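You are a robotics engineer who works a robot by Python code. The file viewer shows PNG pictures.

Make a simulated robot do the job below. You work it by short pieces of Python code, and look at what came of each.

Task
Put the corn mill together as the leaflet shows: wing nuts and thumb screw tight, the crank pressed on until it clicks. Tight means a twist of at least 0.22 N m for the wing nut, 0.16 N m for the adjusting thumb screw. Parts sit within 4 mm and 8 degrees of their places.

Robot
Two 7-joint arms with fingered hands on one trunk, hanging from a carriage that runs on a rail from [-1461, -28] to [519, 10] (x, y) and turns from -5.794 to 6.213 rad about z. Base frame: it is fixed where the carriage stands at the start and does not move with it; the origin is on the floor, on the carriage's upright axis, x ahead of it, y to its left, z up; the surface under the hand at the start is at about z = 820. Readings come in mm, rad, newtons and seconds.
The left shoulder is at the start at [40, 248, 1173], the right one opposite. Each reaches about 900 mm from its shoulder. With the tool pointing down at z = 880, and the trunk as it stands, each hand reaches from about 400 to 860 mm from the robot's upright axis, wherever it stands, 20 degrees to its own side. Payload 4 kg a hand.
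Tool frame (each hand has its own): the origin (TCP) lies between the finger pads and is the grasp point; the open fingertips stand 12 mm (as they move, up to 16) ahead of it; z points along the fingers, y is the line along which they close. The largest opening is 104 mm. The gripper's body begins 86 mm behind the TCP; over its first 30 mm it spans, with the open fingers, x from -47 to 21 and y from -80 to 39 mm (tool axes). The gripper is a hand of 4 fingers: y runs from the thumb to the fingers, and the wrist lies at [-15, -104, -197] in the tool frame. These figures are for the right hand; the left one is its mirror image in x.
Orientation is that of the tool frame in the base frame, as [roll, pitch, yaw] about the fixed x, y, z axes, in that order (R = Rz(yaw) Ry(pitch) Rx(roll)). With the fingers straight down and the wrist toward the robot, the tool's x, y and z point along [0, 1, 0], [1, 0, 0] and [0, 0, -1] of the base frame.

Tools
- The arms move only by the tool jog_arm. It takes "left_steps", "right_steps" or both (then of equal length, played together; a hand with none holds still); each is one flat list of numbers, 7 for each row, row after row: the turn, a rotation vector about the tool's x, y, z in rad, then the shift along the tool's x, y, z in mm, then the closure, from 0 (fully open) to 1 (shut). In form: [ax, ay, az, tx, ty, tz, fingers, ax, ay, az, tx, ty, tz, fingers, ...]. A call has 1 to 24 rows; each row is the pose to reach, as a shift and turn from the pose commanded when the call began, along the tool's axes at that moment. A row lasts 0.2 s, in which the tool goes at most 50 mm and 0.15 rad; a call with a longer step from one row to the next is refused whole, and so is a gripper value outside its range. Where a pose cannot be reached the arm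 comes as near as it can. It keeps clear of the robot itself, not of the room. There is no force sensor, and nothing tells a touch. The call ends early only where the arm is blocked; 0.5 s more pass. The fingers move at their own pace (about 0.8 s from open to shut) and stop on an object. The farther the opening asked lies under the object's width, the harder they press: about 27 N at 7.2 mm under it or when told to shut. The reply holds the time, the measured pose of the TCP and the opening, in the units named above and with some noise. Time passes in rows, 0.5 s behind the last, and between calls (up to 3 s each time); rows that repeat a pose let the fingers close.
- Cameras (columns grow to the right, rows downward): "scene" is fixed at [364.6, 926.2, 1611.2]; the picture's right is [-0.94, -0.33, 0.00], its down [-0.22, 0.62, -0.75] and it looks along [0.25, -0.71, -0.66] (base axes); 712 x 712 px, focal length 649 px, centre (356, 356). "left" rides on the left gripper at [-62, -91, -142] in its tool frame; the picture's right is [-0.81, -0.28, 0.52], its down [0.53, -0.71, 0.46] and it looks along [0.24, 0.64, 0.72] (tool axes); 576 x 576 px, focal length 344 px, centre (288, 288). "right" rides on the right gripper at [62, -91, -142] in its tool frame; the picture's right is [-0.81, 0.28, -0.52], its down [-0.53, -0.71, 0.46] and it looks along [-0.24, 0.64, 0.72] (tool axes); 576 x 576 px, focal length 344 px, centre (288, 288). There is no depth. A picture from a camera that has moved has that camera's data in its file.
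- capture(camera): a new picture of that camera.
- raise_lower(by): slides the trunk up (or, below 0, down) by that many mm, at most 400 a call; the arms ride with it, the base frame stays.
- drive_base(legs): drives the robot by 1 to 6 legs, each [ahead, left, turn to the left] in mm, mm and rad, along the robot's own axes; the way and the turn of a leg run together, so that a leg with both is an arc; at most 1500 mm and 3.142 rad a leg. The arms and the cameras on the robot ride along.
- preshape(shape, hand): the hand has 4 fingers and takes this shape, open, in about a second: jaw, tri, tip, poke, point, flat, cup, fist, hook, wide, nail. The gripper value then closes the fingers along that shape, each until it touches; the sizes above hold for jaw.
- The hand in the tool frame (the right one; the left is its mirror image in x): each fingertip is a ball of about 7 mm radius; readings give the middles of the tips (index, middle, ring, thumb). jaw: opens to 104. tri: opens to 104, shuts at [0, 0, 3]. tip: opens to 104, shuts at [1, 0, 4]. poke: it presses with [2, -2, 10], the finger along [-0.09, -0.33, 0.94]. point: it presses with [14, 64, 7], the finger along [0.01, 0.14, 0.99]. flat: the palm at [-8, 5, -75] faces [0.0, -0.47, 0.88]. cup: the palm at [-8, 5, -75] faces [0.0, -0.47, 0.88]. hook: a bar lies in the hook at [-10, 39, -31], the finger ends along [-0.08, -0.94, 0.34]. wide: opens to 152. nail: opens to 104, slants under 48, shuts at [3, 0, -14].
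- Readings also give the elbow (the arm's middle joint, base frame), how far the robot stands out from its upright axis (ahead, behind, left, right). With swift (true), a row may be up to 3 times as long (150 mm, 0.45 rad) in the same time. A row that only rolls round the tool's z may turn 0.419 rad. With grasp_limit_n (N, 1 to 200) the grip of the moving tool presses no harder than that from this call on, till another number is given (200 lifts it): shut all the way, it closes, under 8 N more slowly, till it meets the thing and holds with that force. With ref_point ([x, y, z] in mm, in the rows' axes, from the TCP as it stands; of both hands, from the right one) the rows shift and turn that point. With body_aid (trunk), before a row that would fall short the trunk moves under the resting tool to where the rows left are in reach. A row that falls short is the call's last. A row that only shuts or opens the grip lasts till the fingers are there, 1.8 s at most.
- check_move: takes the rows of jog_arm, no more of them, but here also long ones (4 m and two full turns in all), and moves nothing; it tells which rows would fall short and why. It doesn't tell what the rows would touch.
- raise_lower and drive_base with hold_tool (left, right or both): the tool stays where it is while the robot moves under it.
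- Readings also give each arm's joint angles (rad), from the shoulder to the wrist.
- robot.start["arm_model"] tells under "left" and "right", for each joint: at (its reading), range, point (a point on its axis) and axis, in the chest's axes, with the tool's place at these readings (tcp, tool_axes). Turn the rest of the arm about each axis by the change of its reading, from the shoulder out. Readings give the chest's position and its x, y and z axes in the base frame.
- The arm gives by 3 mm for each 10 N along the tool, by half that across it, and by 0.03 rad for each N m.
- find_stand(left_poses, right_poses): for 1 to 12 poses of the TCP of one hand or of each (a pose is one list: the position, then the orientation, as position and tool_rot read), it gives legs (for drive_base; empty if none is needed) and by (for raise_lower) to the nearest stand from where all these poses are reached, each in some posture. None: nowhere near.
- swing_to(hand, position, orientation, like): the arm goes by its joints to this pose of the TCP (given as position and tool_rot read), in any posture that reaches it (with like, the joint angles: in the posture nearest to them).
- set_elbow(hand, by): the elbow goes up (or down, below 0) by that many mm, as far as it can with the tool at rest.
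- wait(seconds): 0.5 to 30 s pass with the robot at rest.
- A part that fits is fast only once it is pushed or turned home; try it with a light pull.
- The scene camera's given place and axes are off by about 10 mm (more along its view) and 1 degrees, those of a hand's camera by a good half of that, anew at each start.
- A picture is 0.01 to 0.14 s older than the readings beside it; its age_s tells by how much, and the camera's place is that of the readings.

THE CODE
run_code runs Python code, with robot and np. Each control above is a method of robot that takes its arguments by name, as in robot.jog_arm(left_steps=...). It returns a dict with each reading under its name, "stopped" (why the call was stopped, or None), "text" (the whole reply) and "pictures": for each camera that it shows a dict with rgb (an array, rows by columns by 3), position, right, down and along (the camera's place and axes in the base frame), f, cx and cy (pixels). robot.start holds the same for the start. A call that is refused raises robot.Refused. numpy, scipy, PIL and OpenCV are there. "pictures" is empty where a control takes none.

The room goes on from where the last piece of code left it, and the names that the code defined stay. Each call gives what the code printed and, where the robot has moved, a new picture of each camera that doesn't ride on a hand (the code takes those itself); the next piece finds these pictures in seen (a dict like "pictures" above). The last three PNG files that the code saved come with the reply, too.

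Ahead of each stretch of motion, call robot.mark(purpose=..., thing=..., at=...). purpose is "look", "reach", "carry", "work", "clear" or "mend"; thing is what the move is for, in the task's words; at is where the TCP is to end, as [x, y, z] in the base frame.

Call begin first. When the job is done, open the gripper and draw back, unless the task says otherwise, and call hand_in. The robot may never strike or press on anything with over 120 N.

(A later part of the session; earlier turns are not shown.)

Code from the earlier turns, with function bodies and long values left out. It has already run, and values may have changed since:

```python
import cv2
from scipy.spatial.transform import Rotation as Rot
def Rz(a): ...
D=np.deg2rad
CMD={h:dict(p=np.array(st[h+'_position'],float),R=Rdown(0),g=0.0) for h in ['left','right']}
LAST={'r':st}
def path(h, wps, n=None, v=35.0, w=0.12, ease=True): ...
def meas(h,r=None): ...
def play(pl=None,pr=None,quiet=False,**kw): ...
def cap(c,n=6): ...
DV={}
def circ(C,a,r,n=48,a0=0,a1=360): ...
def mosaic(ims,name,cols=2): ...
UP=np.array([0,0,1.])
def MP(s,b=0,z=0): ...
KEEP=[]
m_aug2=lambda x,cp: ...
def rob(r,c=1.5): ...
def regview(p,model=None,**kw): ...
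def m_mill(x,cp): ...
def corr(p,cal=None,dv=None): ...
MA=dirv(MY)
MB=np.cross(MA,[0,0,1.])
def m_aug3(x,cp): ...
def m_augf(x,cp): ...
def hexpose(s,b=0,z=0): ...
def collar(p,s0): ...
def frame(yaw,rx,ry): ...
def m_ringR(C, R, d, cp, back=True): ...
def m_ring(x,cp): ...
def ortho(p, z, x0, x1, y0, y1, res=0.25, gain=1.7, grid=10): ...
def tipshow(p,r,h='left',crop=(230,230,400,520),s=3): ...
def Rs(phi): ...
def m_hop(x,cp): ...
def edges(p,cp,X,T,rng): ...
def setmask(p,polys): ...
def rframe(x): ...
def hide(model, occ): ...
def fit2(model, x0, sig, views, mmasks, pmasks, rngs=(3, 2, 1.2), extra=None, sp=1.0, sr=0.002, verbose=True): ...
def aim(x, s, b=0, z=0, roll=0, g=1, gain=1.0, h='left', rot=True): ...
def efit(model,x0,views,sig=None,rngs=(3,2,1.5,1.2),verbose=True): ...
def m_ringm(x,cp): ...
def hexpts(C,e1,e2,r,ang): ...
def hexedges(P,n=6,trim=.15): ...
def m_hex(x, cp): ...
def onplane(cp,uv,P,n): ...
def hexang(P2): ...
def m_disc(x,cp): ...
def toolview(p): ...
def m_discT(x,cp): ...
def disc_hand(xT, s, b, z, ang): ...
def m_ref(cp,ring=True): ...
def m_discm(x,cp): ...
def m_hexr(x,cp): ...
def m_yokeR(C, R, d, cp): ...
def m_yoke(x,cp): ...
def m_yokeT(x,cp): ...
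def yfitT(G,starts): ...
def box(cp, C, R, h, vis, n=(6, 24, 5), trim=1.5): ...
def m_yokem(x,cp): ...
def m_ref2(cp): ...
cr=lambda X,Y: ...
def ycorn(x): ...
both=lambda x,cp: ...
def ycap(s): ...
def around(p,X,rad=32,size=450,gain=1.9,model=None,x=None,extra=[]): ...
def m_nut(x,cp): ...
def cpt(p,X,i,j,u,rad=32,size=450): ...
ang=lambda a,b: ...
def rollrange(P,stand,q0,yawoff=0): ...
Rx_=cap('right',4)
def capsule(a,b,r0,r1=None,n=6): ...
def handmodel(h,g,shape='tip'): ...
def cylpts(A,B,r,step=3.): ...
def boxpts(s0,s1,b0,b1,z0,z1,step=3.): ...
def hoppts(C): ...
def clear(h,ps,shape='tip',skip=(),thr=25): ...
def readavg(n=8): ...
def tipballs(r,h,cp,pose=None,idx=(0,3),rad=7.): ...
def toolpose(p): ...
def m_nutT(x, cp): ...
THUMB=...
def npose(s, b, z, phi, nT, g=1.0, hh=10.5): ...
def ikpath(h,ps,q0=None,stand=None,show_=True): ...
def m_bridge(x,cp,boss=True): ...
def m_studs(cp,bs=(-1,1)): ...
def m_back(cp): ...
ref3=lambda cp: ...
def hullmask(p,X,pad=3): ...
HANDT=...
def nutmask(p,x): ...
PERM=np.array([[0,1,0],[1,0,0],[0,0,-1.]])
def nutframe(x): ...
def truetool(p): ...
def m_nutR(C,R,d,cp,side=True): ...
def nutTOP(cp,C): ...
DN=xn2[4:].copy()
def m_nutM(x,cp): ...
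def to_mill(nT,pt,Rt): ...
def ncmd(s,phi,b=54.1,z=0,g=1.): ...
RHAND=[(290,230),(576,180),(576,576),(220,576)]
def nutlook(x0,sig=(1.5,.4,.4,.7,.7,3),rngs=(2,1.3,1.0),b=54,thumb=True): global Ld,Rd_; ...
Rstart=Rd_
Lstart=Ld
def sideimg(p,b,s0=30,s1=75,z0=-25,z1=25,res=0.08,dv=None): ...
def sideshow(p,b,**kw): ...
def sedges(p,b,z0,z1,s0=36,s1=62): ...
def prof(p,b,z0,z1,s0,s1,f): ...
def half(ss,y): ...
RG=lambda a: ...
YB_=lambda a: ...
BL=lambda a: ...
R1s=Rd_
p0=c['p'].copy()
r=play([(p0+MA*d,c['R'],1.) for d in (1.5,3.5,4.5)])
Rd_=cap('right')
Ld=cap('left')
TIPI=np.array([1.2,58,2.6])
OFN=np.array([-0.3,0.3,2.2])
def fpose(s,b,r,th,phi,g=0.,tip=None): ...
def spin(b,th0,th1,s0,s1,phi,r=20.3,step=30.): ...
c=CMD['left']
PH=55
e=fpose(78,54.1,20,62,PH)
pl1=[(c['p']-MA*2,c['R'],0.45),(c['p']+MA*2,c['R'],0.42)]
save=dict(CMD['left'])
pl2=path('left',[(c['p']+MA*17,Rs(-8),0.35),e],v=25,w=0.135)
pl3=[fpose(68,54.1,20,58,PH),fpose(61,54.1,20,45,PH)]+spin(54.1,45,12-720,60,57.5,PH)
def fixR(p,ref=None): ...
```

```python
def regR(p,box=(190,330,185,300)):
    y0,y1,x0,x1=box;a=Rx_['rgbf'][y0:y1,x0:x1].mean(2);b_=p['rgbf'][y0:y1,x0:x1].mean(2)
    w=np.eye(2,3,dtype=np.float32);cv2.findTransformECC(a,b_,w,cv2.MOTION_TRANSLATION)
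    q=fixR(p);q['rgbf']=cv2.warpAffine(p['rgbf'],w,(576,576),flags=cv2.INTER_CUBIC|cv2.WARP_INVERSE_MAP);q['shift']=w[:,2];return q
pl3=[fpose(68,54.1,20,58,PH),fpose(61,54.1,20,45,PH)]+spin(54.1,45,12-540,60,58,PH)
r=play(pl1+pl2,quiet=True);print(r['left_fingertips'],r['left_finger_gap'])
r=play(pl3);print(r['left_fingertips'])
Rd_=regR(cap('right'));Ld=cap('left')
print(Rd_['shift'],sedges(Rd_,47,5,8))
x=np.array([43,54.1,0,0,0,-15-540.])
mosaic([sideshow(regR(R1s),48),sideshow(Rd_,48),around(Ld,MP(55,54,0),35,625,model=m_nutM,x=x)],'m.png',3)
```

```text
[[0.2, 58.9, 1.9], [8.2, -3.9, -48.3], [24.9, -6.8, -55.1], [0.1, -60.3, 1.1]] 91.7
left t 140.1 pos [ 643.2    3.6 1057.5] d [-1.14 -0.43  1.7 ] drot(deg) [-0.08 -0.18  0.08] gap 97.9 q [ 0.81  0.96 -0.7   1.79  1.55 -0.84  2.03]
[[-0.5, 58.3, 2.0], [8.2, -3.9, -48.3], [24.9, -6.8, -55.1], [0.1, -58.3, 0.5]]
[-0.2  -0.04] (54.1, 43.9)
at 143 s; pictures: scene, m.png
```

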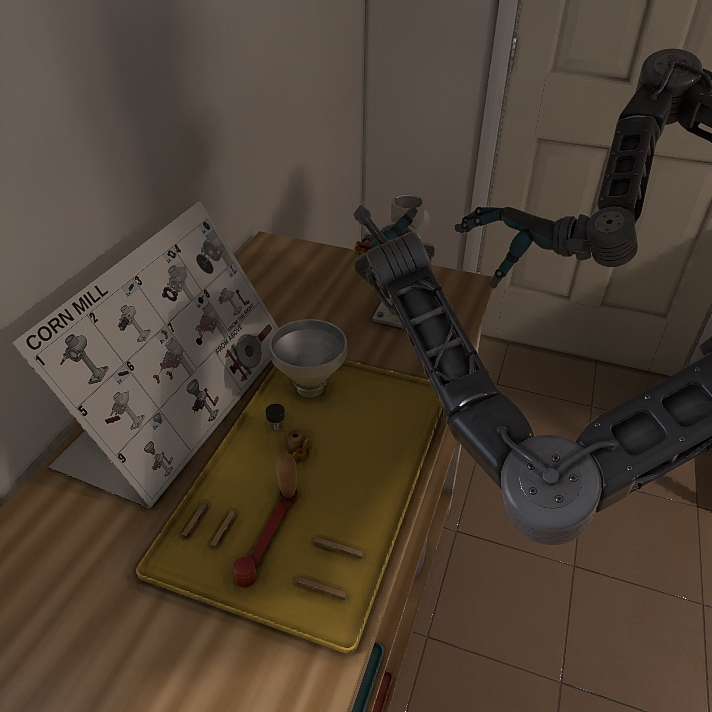

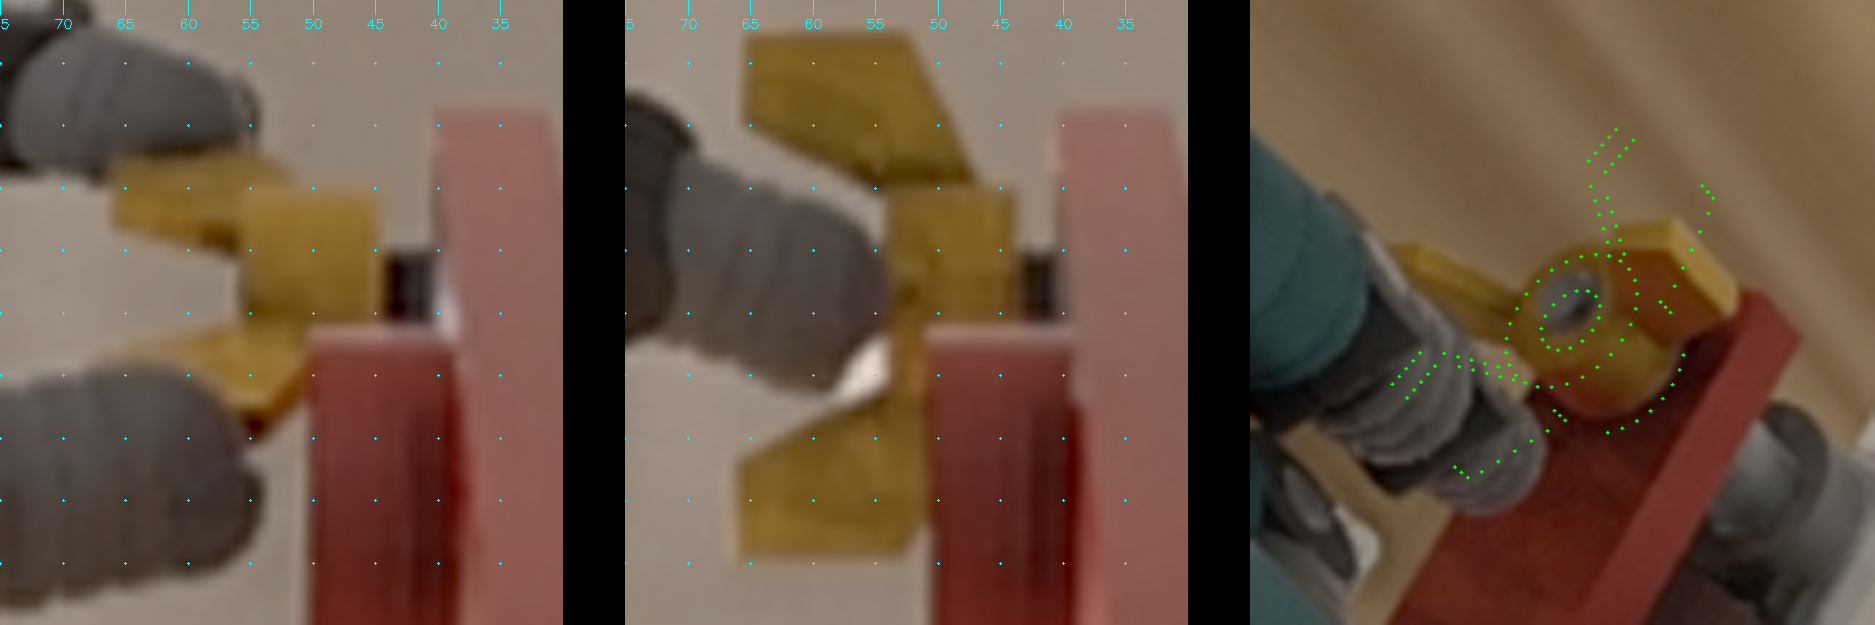

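```python
R2s=Rd_
TIPI=np.array([1.2,58,0.8])
pl=[fpose(58.5,54.1,17.5,172,PH)]+spin(54.1,172,-160,58.3,57.5,PH,r=17,step=26)
r=play(pl);print(r['left_fingertips'])
Rd_=regR(cap('right'));Ld=cap('left')
print(Rd_['shift'],sedges(Rd_,47,5,8))
x=np.array([42.8,54.1,0,0,0,170.])
mosaic([sideshow(R2s,48),sideshow(Rd_,48),around(Ld,MP(55,54,0),35,625,model=m_nutM,x=x)],'m.png',3)
```

```text
left t 148.0 pos [ 647.3    1.9 1060.6] d [-0.97  0.1   3.2 ] drot(deg) [-0.02 -0.7   0.06] gap 92.2 q [ 0.81  0.94 -0.7   1.78  1.54 -0.84  2.03]
[[-2.3, 55.1, 4.7], [8.2, -3.9, -48.3], [24.9, -6.8, -55.1], [0.1, -58.3, 0.5]]
[-0.22  0.07] (50.2, 43.25)
at 151 s; pictures: scene, m.png
```

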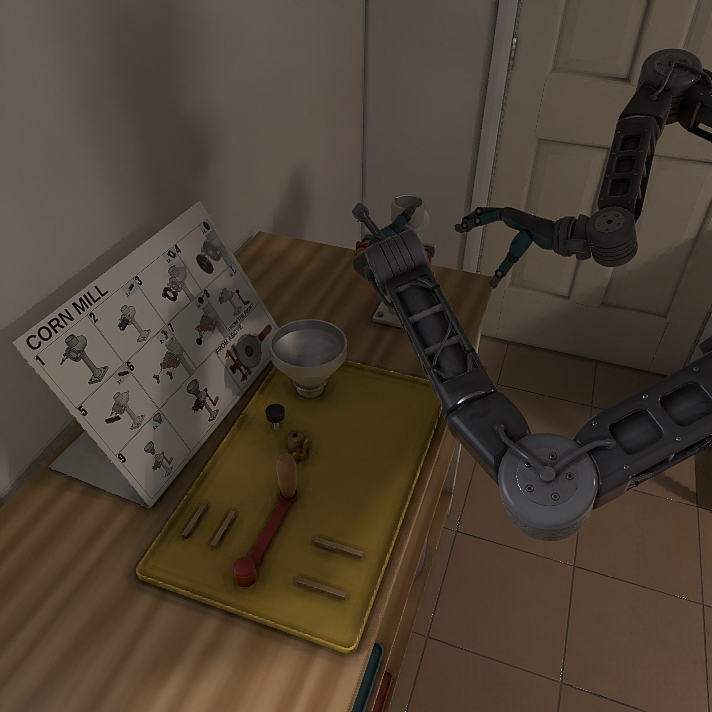

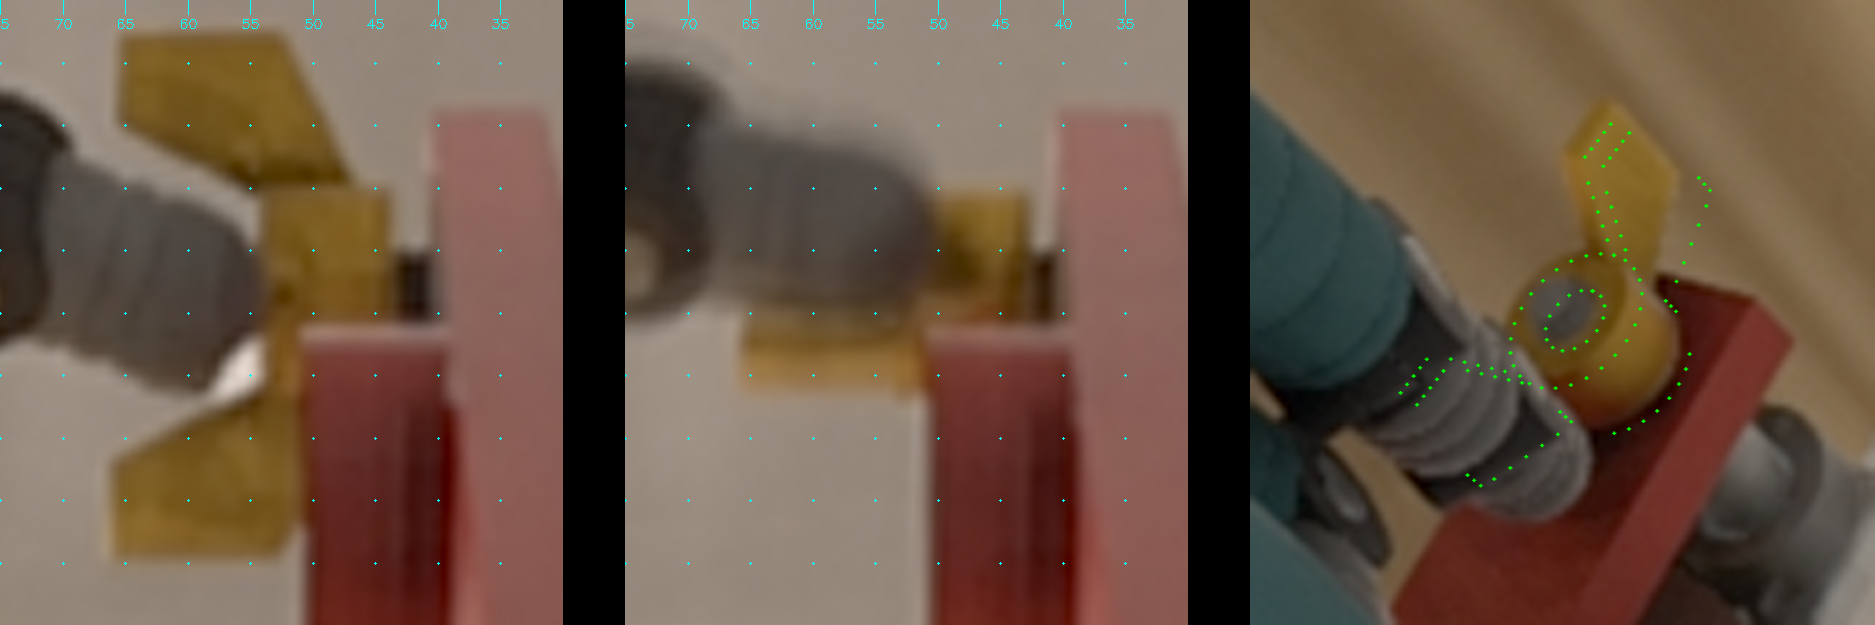

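```python
R3s=Rd_
pl=spin(54.1,-160,-933,57.3,54.8,PH,r=16.5,step=32.3)
r=play(pl);print(len(pl),r['left_fingertips'])
Rd_=regR(cap('right'));Ld=cap('left')
print(Rd_['shift'],sedges(Rd_,47,5,8))
x=np.array([40.5,54.1,0,0,0,125.])
mosaic([sideshow(R3s,48),sideshow(Rd_,48),around(Ld,MP(55,54,0),35,625,model=m_nutM,x=x)],'m.png',3)
```

```text
left t 157.9 pos [ 650.1   -0.6 1047.1] d [-0.35  0.26  4.51] drot(deg) [-0.12 -0.7   0.11] gap 89.0 q [ 0.81  0.94 -0.72  1.76  1.55 -0.81  2.  ]
24 [[0.1, 52.0, 3.3], [8.2, -3.9, -48.3], [24.9, -6.8, -55.1], [0.3, -59.8, 1.2]]
[-0.16 -0.  ] (51.4, 40.4)
at 161 s; pictures: scene, m.png
```

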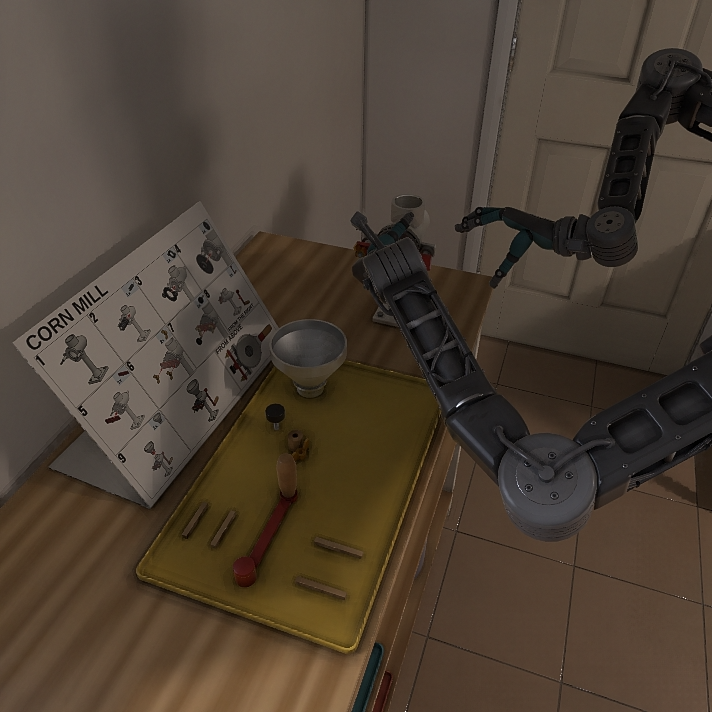

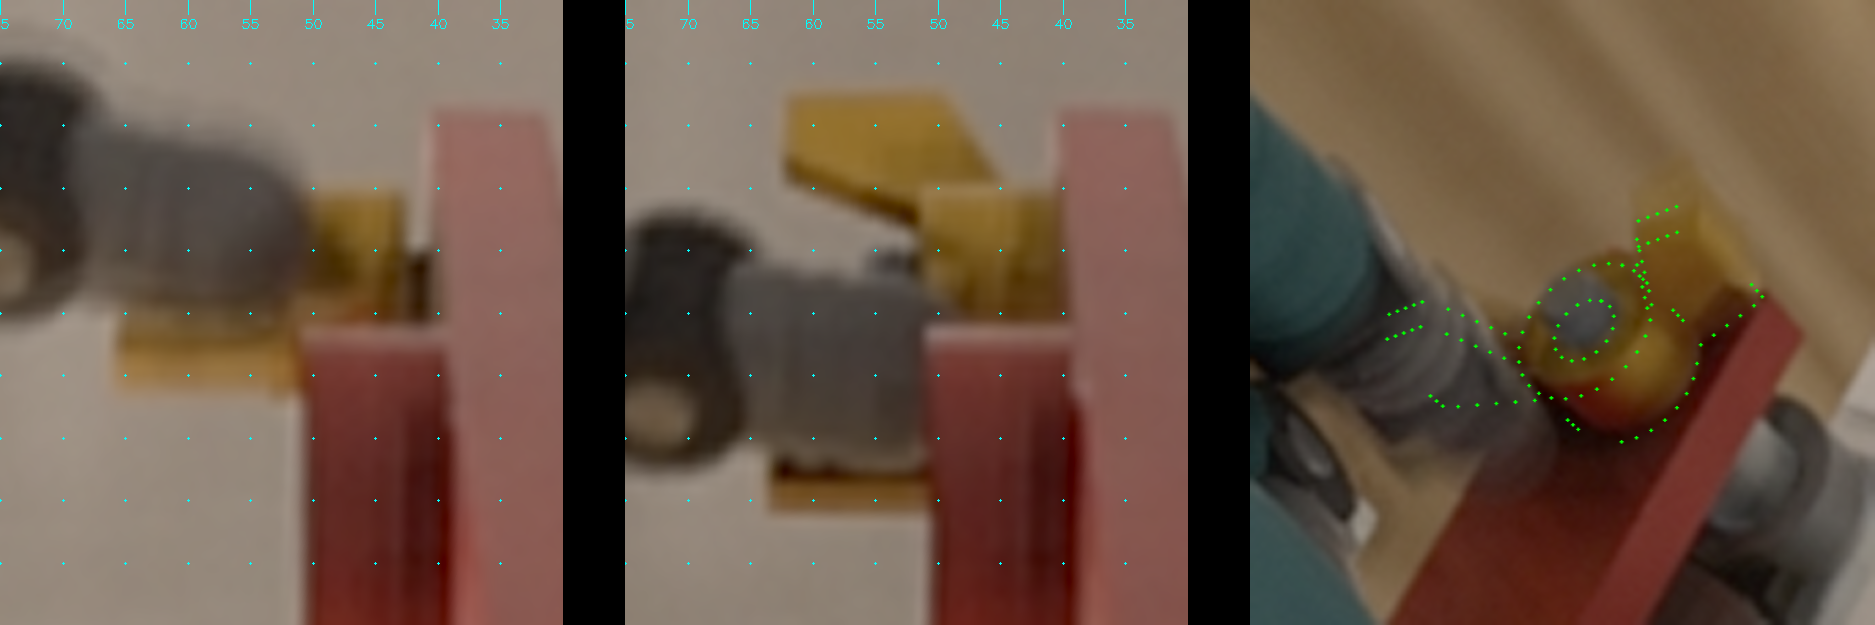

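```python
Rd_=regR(cap('right'));Ld=cap('left')
print(Rd_['shift'],sedges(Rd_,47,5,8))
def m_nutA(x,cp): return m_nutM([x[0],BB,0,0,0,x[1]],cp)
BB=54.1
LIDX=[(0,190),(215,190),(262,262),(272,285),(262,300),(230,300),(200,270),(0,576)]
def nutangle(x0,lm=None,rm=None,rngs=(3,2,1.2),b=54.1):
    global BB;BB=b
    xx=[x0[0],b,0,0,0,x0[1]];lm=lm or [HANDT];rm=rm or []
    x=fit2(m_nutA,x0,[1,8],[Ld,Rd_],[lm+nutmask(Ld,xx),nutmask(Rd_,xx)+[RHAND]+rm],[lm,rm],extra=ref3,rngs=rngs)
    mosaic([around(Ld,MP(x[0]+12,b,0),32,900,model=m_nutA,x=x,extra=ref3(corr(Ld))),around(Rd_,MP(x[0]+12,b,0),32,900,model=m_nutA,x=x,extra=ref3(corr(Rd_)))],'m.png',2)
    return x
def fingermask(p,r,h='left',idx=(0,),rad=9):
    P,R=meas(h,r);out=[]
    for i in idx:
        C=P+R@np.array(r[h+'_fingertips'][i]);d=R@np.array([0,0.15*np.sign(r[h+'_fingertips'][i][1]),-1.])
        out.append(hullmask(p,np.concatenate([circ(C+d*t,C+d*t-corr(p)['position'],rr,12)[0] for t,rr in ((0,rad-1.5),(20,rad),(45,rad+2))]),1))
    return out
xa=nutangle([40.4,128],[[(0,190),(215,190),(200,270),(335,400),(335,430),(0,576)]]+fingermask(Ld,r),fingermask(Rd_,r),rngs=(4,3,2,1.2))
```

```text
[-0.22 -0.07] (51.1, 40.4)
code15:30: RuntimeWarning: invalid value encountered in sqrt
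  im=np.sqrt(p['rgbf']).astype(np.float32)
Traceback (most recent call last):
  File "code118", line 18, in <module>
    xa=nutangle([40.4,128],[[(0,190),(215,190),(200,270),(335,400),(335,430),(0,576)]]+fingermask(Ld,r),fingermask(Rd_,r),rngs=(4,3,2,1.2))
  File "code118", line 9, in nutangle
    x=fit2(m_nutA,x0,[1,8],[Ld,Rd_],[lm+nutmask(Ld,xx),nutmask(Rd_,xx)+[RHAND]+rm],[lm,rm],extra=ref3,rngs=rngs)
  File "code51", line 21, in fit2
    o=least_squares(res,z,max_nfev=15);z=o.x
ValueError: Residuals are not finite in the initial point.
at 165 s; pictures: none, as the robot has not moved
```

```python
def regR(p,box=(190,330,185,300)):
    y0,y1,x0,x1=box;a=Rx_['rgbf'][y0:y1,x0:x1].mean(2);b_=p['rgbf'][y0:y1,x0:x1].mean(2)
    w=np.eye(2,3,dtype=np.float32);cv2.findTransformECC(a,b_,w,cv2.MOTION_TRANSLATION)
    q=fixR(p);q['rgbf']=np.clip(cv2.warpAffine(p['rgbf'],w,(576,576),flags=cv2.INTER_CUBIC|cv2.WARP_INVERSE_MAP),0,255);q['shift']=w[:,2];return q
Rd_=regR(cap('right'));Ld=cap('left')
LOPEN=[(0,190),(215,190),(215,280),(335,400),(345,480),(0,576)]
xa=nutangle([40.4,128],[LOPEN]+fingermask(Ld,r),fingermask(Rd_,r),rngs=(4,3,2,1.2))
```

```text
dv left [-0.16 -0.64  1.75] [-0.37  0.2  -1.07]
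  dv right [ 1.69 -1.08  2.81] [-0.08 -0.19 -1.42]
fit [ 40.49 120.89] 
 sd [0.11 0.52]
at 169 s; pictures: m.png
```

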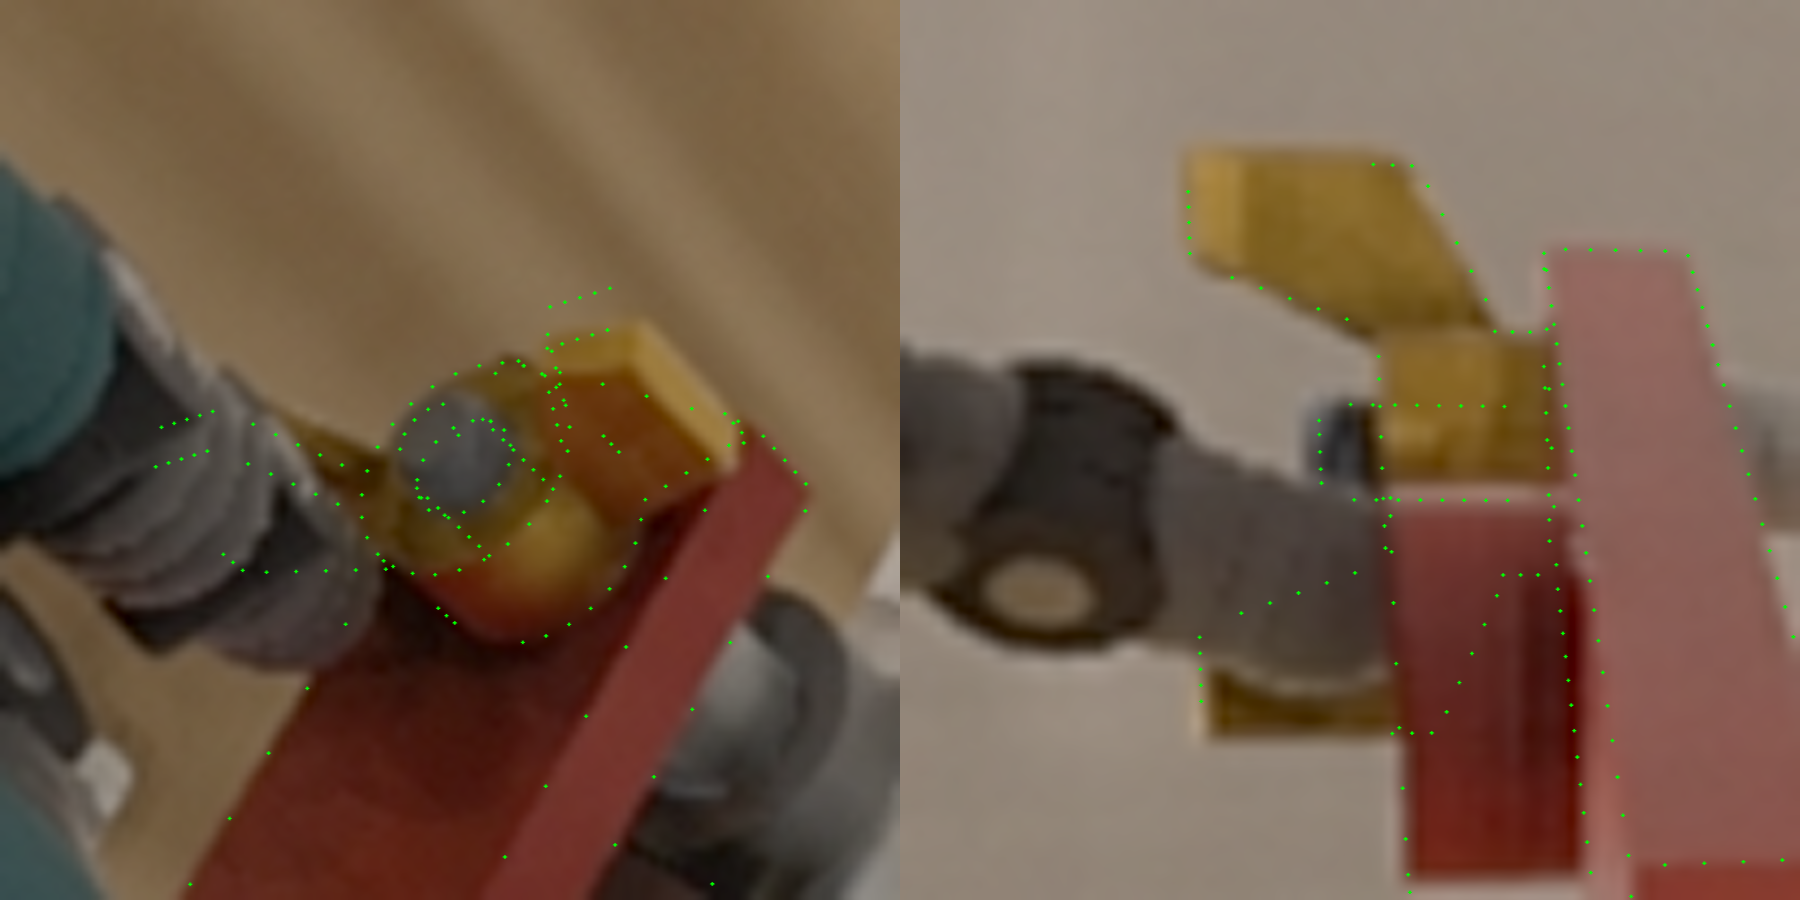

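```python
xa=nutangle([40.4,112],[LOPEN]+fingermask(Ld,r),fingermask(Rd_,r),rngs=(2,1.2))
nT=np.array([1.0,0,10.,0,0,0]);OFN=np.array([-0.3,0.3,2.5])
phi=xa[1];c=CMD['left']
e=ncmd(40.4,phi,g=0.5)
pl=path('left',[(c['p']+MA*20+[-1,0,2],c['R'],0.),(e[0]+MA*19,e[1],0.4),e],v=16,w=0.135)
clear('left',pl)
r=play(pl);print(r['left_fingertips'])
Rd_=regR(cap('right'));Ld=cap('left')
xa=nutangle([40.4,phi],[HANDT],fingermask(Rd_,r,idx=(0,3)),rngs=(3,2,1.2))
pt,Rt=truetool(Ld);C,R=nutframe([xa[0],54.1,0,0,0,xa[1]]);print('in tool',np.r_[Rt.T@(C-pt),np.rad2deg(Rot.from_matrix(Rt.T@R).as_rotvec())])
```

```text
dv left [ 0.19 -0.42  0.62] [-0.51  0.39 -1.11]
  dv right [ 1.63 -1.13  2.81] [-0.04 -0.21 -1.44]
fit [ 40.47 110.65] 
 sd [0.1  0.36]
{('mill', 'fingers'): (6.5, 0), ('mill', 'thumb'): (16.7, 10)} of 11
left t 174.5 pos [ 697.8    6.3 1006.7] d [0.39 1.01 3.97] drot(deg) [-0.3  -0.43  0.26] gap 51.8 q [ 1.09  0.61 -0.79  1.02  1.92 -1.5   2.27]
[[0.2, 32.5, 4.2], [8.7, -3.7, -45.8], [24.9, -6.8, -55.1], [0.4, -34.8, 3.5]]
  dv left [ 2.62 -1.46 -0.71] [-0.94  1.39  0.42]
  dv right [ 0.95 -1.02  1.69] [-0.2  -0.42 -1.27]
fit [ 40.59 112.57] 
 sd [0.1  0.32]
in tool [ 0.71  1.17 10.11 -0.25  0.21 -2.31]
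at 175 s; pictures: scene, m.png
```

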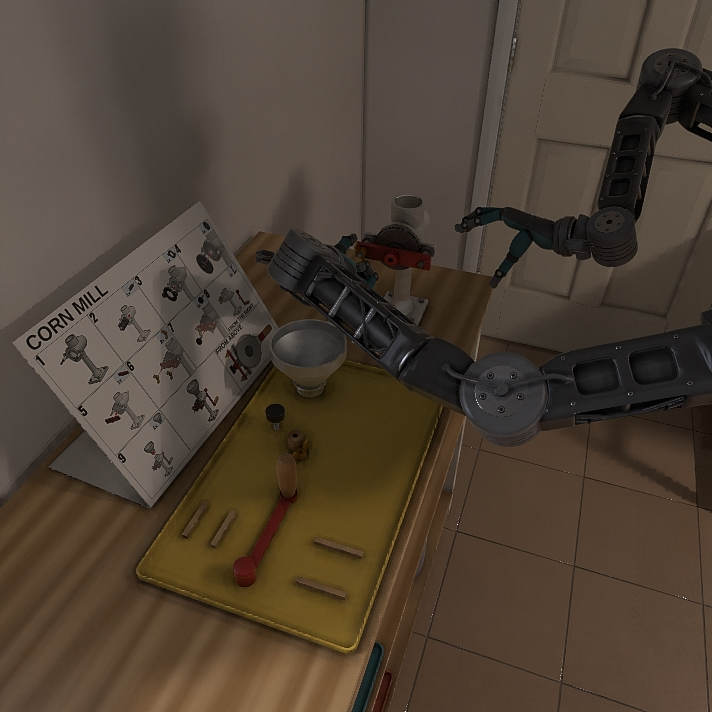

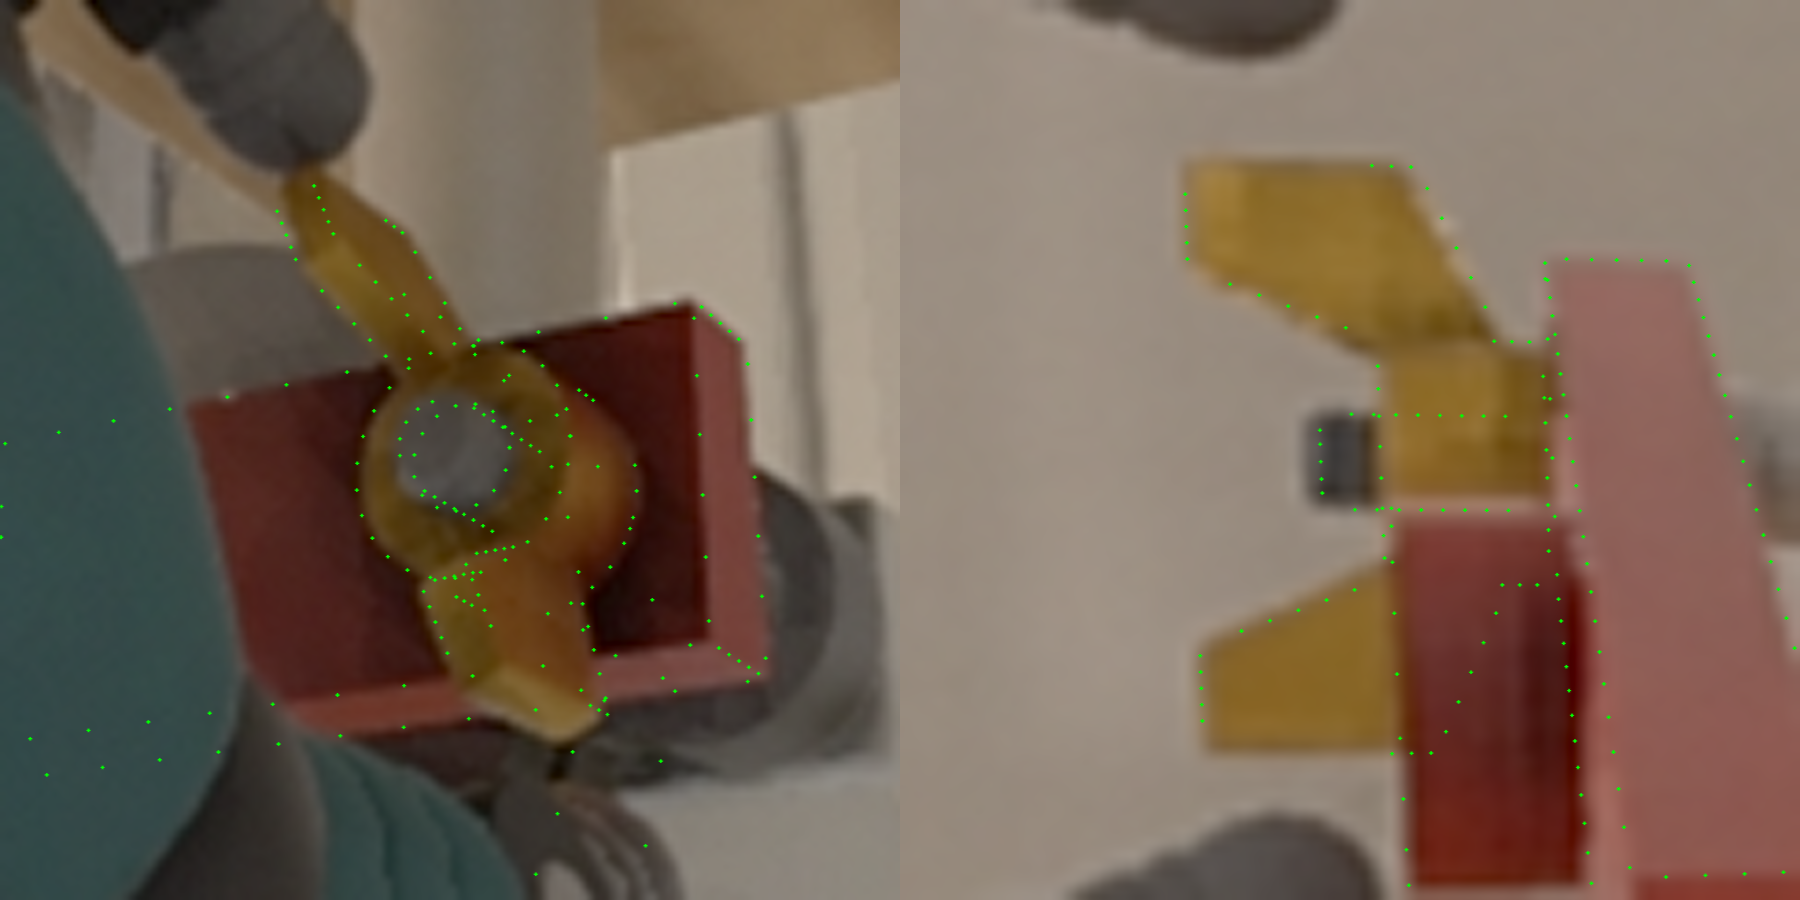

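```python
OFN=np.array([-0.2,0.4,3.0])
def twist(phi1,s=40.2,b=54.1,step=8.,g=1.,look=True,**kw):
    global PHI
    n=max(1,int(np.ceil(abs(phi1-PHI)/step)));r=play([ncmd(s,f,b,g=g) for f in np.linspace(PHI,phi1,n+1)[1:]],quiet=True,**kw);PHI=phi1
    return twistrep(r,s,b,look)
def twistrep(r,s,b,look=True):
    global Ld,Rd_,xa
    p,R=meas('left',r);dr=np.rad2deg(Rot.from_matrix(R@CMD['left']['R'].T).as_rotvec());f=r['left_fingertips']
    print('phi',PHI,'t',r['time'],'d',p-CMD['left']['p'],'drot',dr,'gap',r['left_finger_gap'],'index',f[0],'thumb',f[3],r['stopped'])
    if look:
        Ld=cap('left',4);T=toolview(Ld);setmask(T,THUMB)
        n=efit(lambda x,cp:m_nutR(x[:3],Rz(D(x[3]))@PERM,DN,cp),[NT0[0],NT0[1],NT0[2],NT0[3]],[T],sig=np.array([1,1,0.3,8]),rngs=(4,3,2,1.2),verbose=False);NT0[:]=n
        print('   nut in tool',n,' nut angle',PHI+dr[1]-n[3])
        Rd_=regR(cap('right',4))
        mosaic([around(T,[0,0,8],32,800,model=lambda x,cp:m_nutR(x[:3],Rz(D(x[3]))@PERM,DN,cp),x=n),around(Rd_,MP(s+12,b,0),35,800)],'m.png',2)
    return r
PHI=112.;NT0=np.array([0.8,0.5,10,0.])
r=play([ncmd(40.3,PHI)]*3,quiet=True,grasp_limit_n=18);twistrep(r,40.3,54.1)
r=twist(72)
```

```text
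phi 112.0 t 175.6 d [0.1  0.01 2.79] drot [ 0.07 -0.17  0.17] gap 37.6 index [-0.5, 25.1, 3.1] thumb [0.3, -27.3, 2.7] None
   nut in tool [ 1.15  0.18 10.03 -0.1 ]  nut angle 111.92886835071438
phi 72 t 177.1 d [-0.43  0.11  2.41] drot [ 0.29 -0.16  0.06] gap 34.9 index [2.1, 24.7, 4.4] thumb [-1.2, -24.8, 3.1] None
   nut in tool [ 0.84  0.58 10.26 -5.1 ]  nut angle 76.9436449315707
at 177 s; pictures: scene, m.png
```

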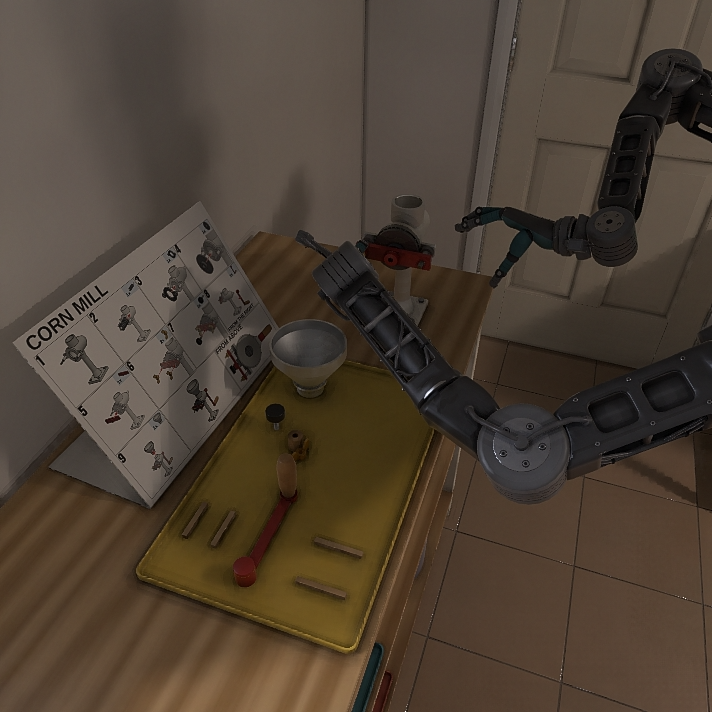

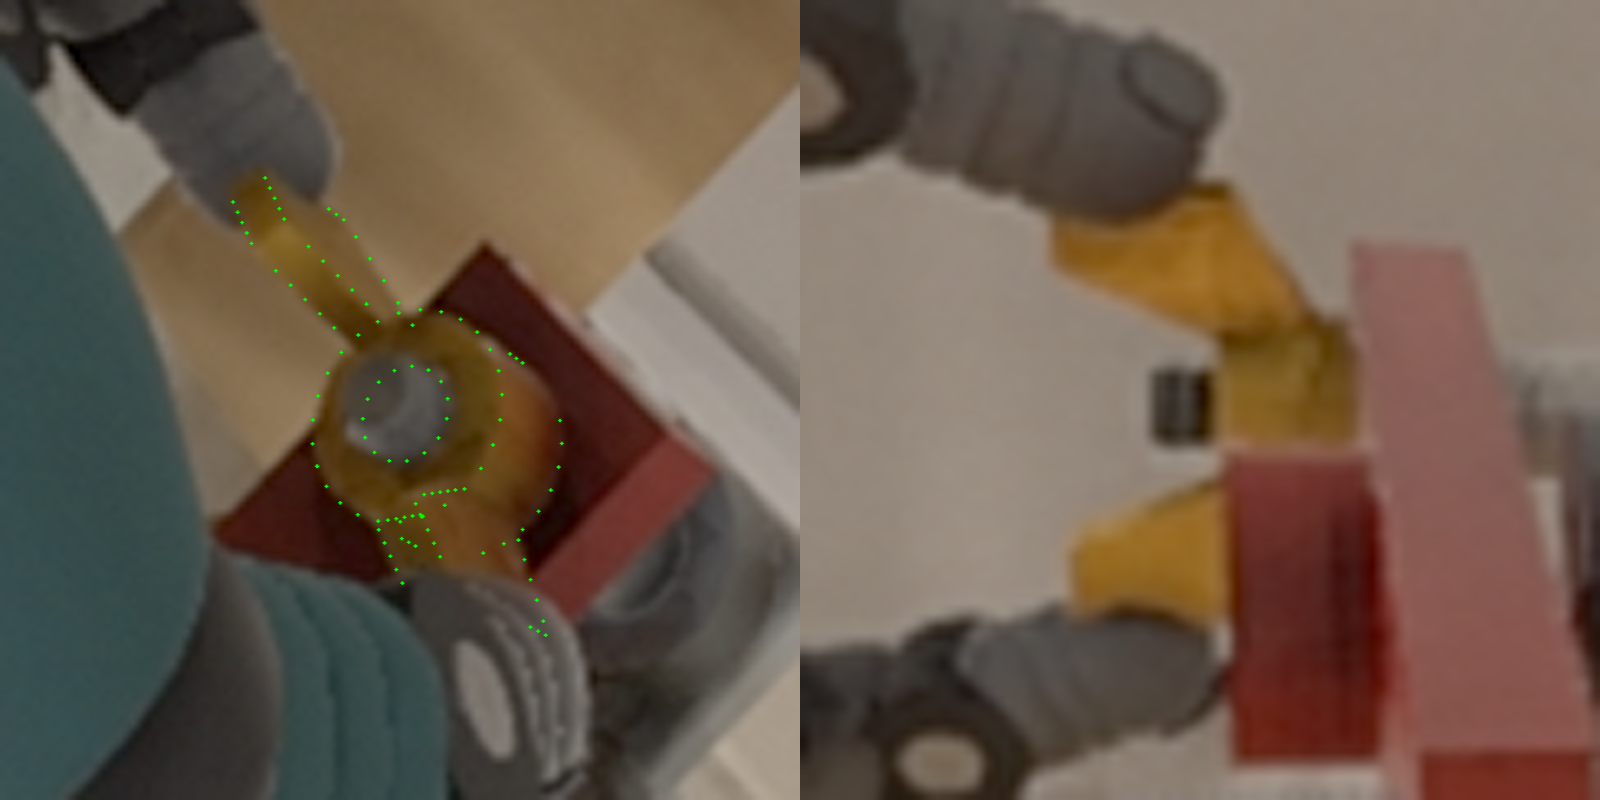

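```python
r=twist(44,s=40.1)
```

```text
phi 44 t 178.3 d [0.43 0.52 3.5 ] drot [ 0.21 -0.46  0.13] gap 20.1 index [-2.3, 7.5, 1.0] thumb [-1.9, -0.6, -3.4] None
   nut in tool [ 1.2   0.08 10.22 -4.57]  nut angle 48.110722937826495
at 178 s; pictures: scene, m.png
```

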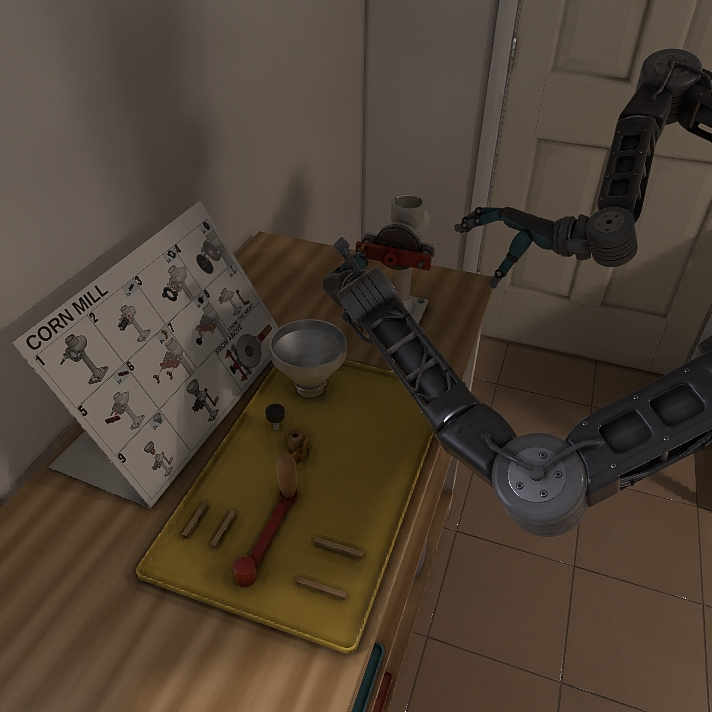

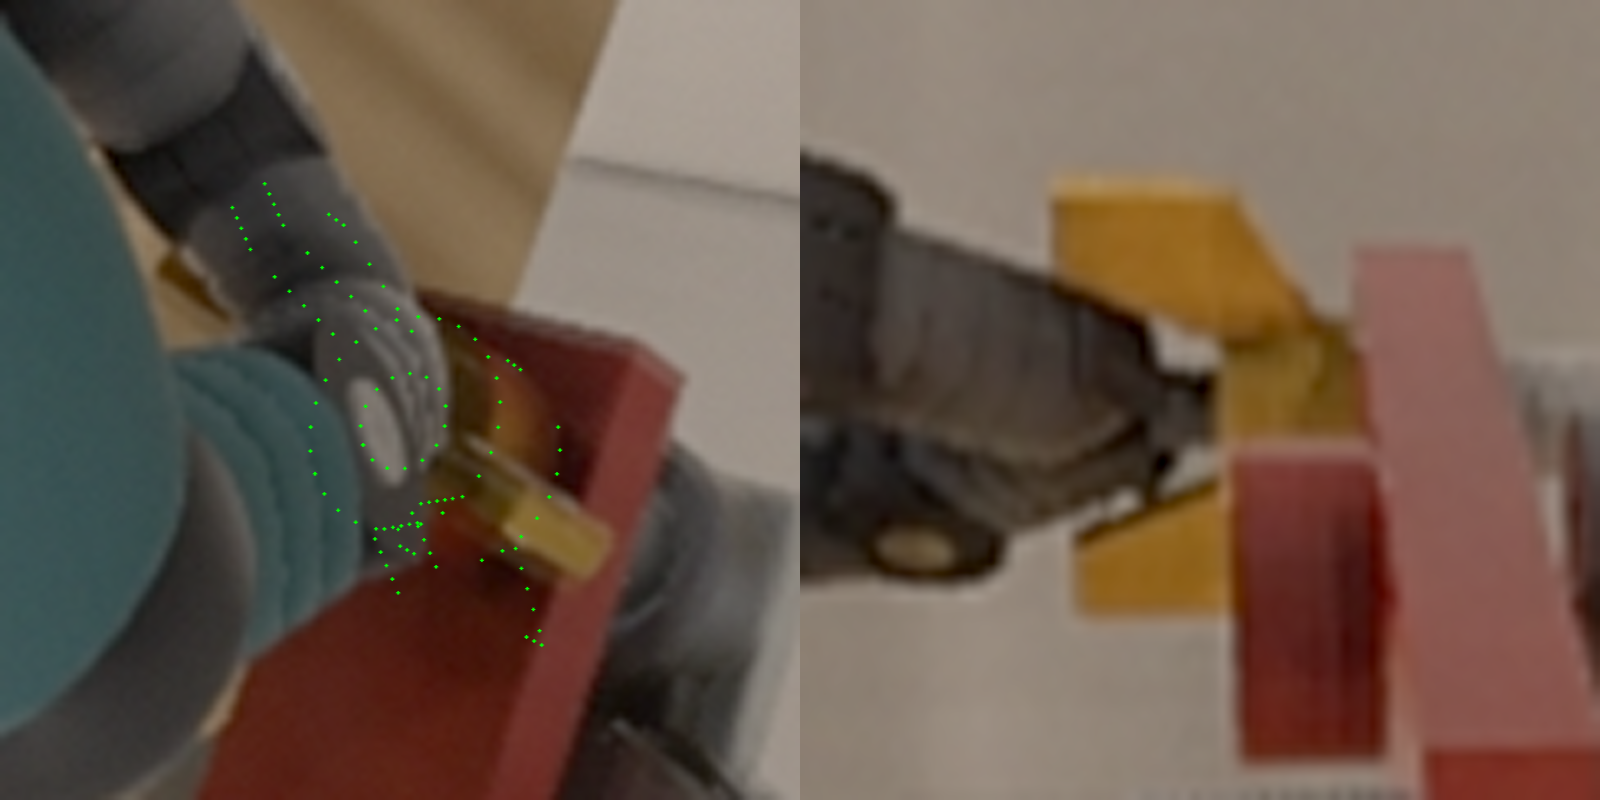

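```python
r=LAST['r'];Rd_=regR(cap('right'));Ld=cap('left')
xa=nutangle([40.1,78],[HANDT,[(262,300),(300,310),(318,350),(315,385),(280,395),(262,380)]],fingermask(Rd_,r,idx=(0,3)),rngs=(3,2,1.2))
print(sedges(Rd_,47,5,8))
def wpose(th,s=55.8,rr=16.8,b=54.1,tilt=25,g=1.,dy=0.,back=0.,dphi=0.,sg=1):
    # pinch across the wing that points to th; the pinch line is at phi=th+90*sg
    u=np.cos(D(th))*MB-np.sin(D(th))*UP;R=Rs(th+90*sg+dphi);C=MP(s,b,0)+rr*u
    ax=np.cross(MA,u);R=Rot.from_rotvec(ax*D(tilt)).as_matrix()@R
    t=np.cos(D(th-90))*MB-np.sin(D(th-90))*UP
    return (C+dy*t-R@np.array([1.,0,3.3+back])-OFN,R,g)
for th in (258,243,228,213):
    for tilt in (20,35):
        e=wpose(th,tilt=tilt);print(th,tilt,e[1][:,2],end=' ');clear('left',[e],thr=30);ikpath('left',[e])
```

```text
dv left [-1.87 -0.79  1.48] [ 1.01  0.64 -1.  ]
  dv right [ 2.06 -0.64  1.61] [-0.19 -0.12 -1.82]
fit [40.66 75.88] 
 sd [0.11 0.37]
(51.0, 43.05)
258 20 [ 0.09 -0.94 -0.33] {('mill', 'fingers'): (6.0, 0), ('mill', 'thumb'): (6.9, 0)} of 1
max err 0.0 min margin 0.81 last q [ 0.73  0.91 -0.8   1.7   1.22 -0.25  1.08] elbow [ 315.  428. 1027.]
258 35 [ 0.13 -0.82 -0.56] {('mill', 'fingers'): (6.0, 0), ('mill', 'thumb'): (7.1, 0)} of 1
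max err 0.0 min margin 0.74 last q [ 0.85  0.92 -0.85  1.77  0.89 -0.53  1.32] elbow [ 329.  426. 1047.]
243 20 [ 0.17 -0.94 -0.3 ] {('mill', 'fingers'): (6.1, 0), ('mill', 'thumb'): (7.3, 0)} of 1
max err 0.0 min margin 0.82 last q [ 0.72  0.93 -0.87  1.7   1.03  0.01  1.07] elbow [ 310.  432. 1026.]
243 35 [ 0.28 -0.81 -0.51] {('mill', 'fingers'): (6.1, 0), ('mill', 'thumb'): (7.4, 0)} of 1
max err 0.0 min margin 0.69 last q [ 0.68  0.9  -0.75  1.82  0.5  -0.36  1.42] elbow [ 308.  427. 1018.]
228 20 [ 0.25 -0.94 -0.25] {('mill', 'fingers'): (5.9, 0), ('mill', 'thumb'): (7.9, 0)} of 1
max err 0.0 min margin 0.87 last q [ 0.65  0.89 -0.85  1.65  0.82  0.23  1.02] elbow [ 304.  425. 1009.]
228 35 [ 0.4  -0.81 -0.43] {('mill', 'fingers'): (5.8, 0), ('mill', 'thumb'): (8.1, 0)} of 1
max err 0.0 min margin 0.7 last q [ 0.47  0.79 -0.57  1.82  0.14 -0.19  1.41] elbow [282. 410. 971.]
213 20 [ 0.3  -0.93 -0.19] {('mill', 'fingers'): (6.2, 0), ('mill', 'thumb'): (9.0, 0)} of 1
max err 0.0 min margin 0.96 last q [ 0.61  0.83 -0.82  1.55  0.63  0.45  0.96] elbow [302. 411. 992.]
213 35 [ 0.5  -0.81 -0.31] {('mill', 'fingers'): (6.2, 0), ('mill', 'thumb'): (8.7, 0)} of 1
max err 0.0 min margin 0.76 last q [ 0.33  0.62 -0.4   1.75 -0.12  0.05  1.31] elbow [254. 375. 925.]
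at 178 s; pictures: m.png
```

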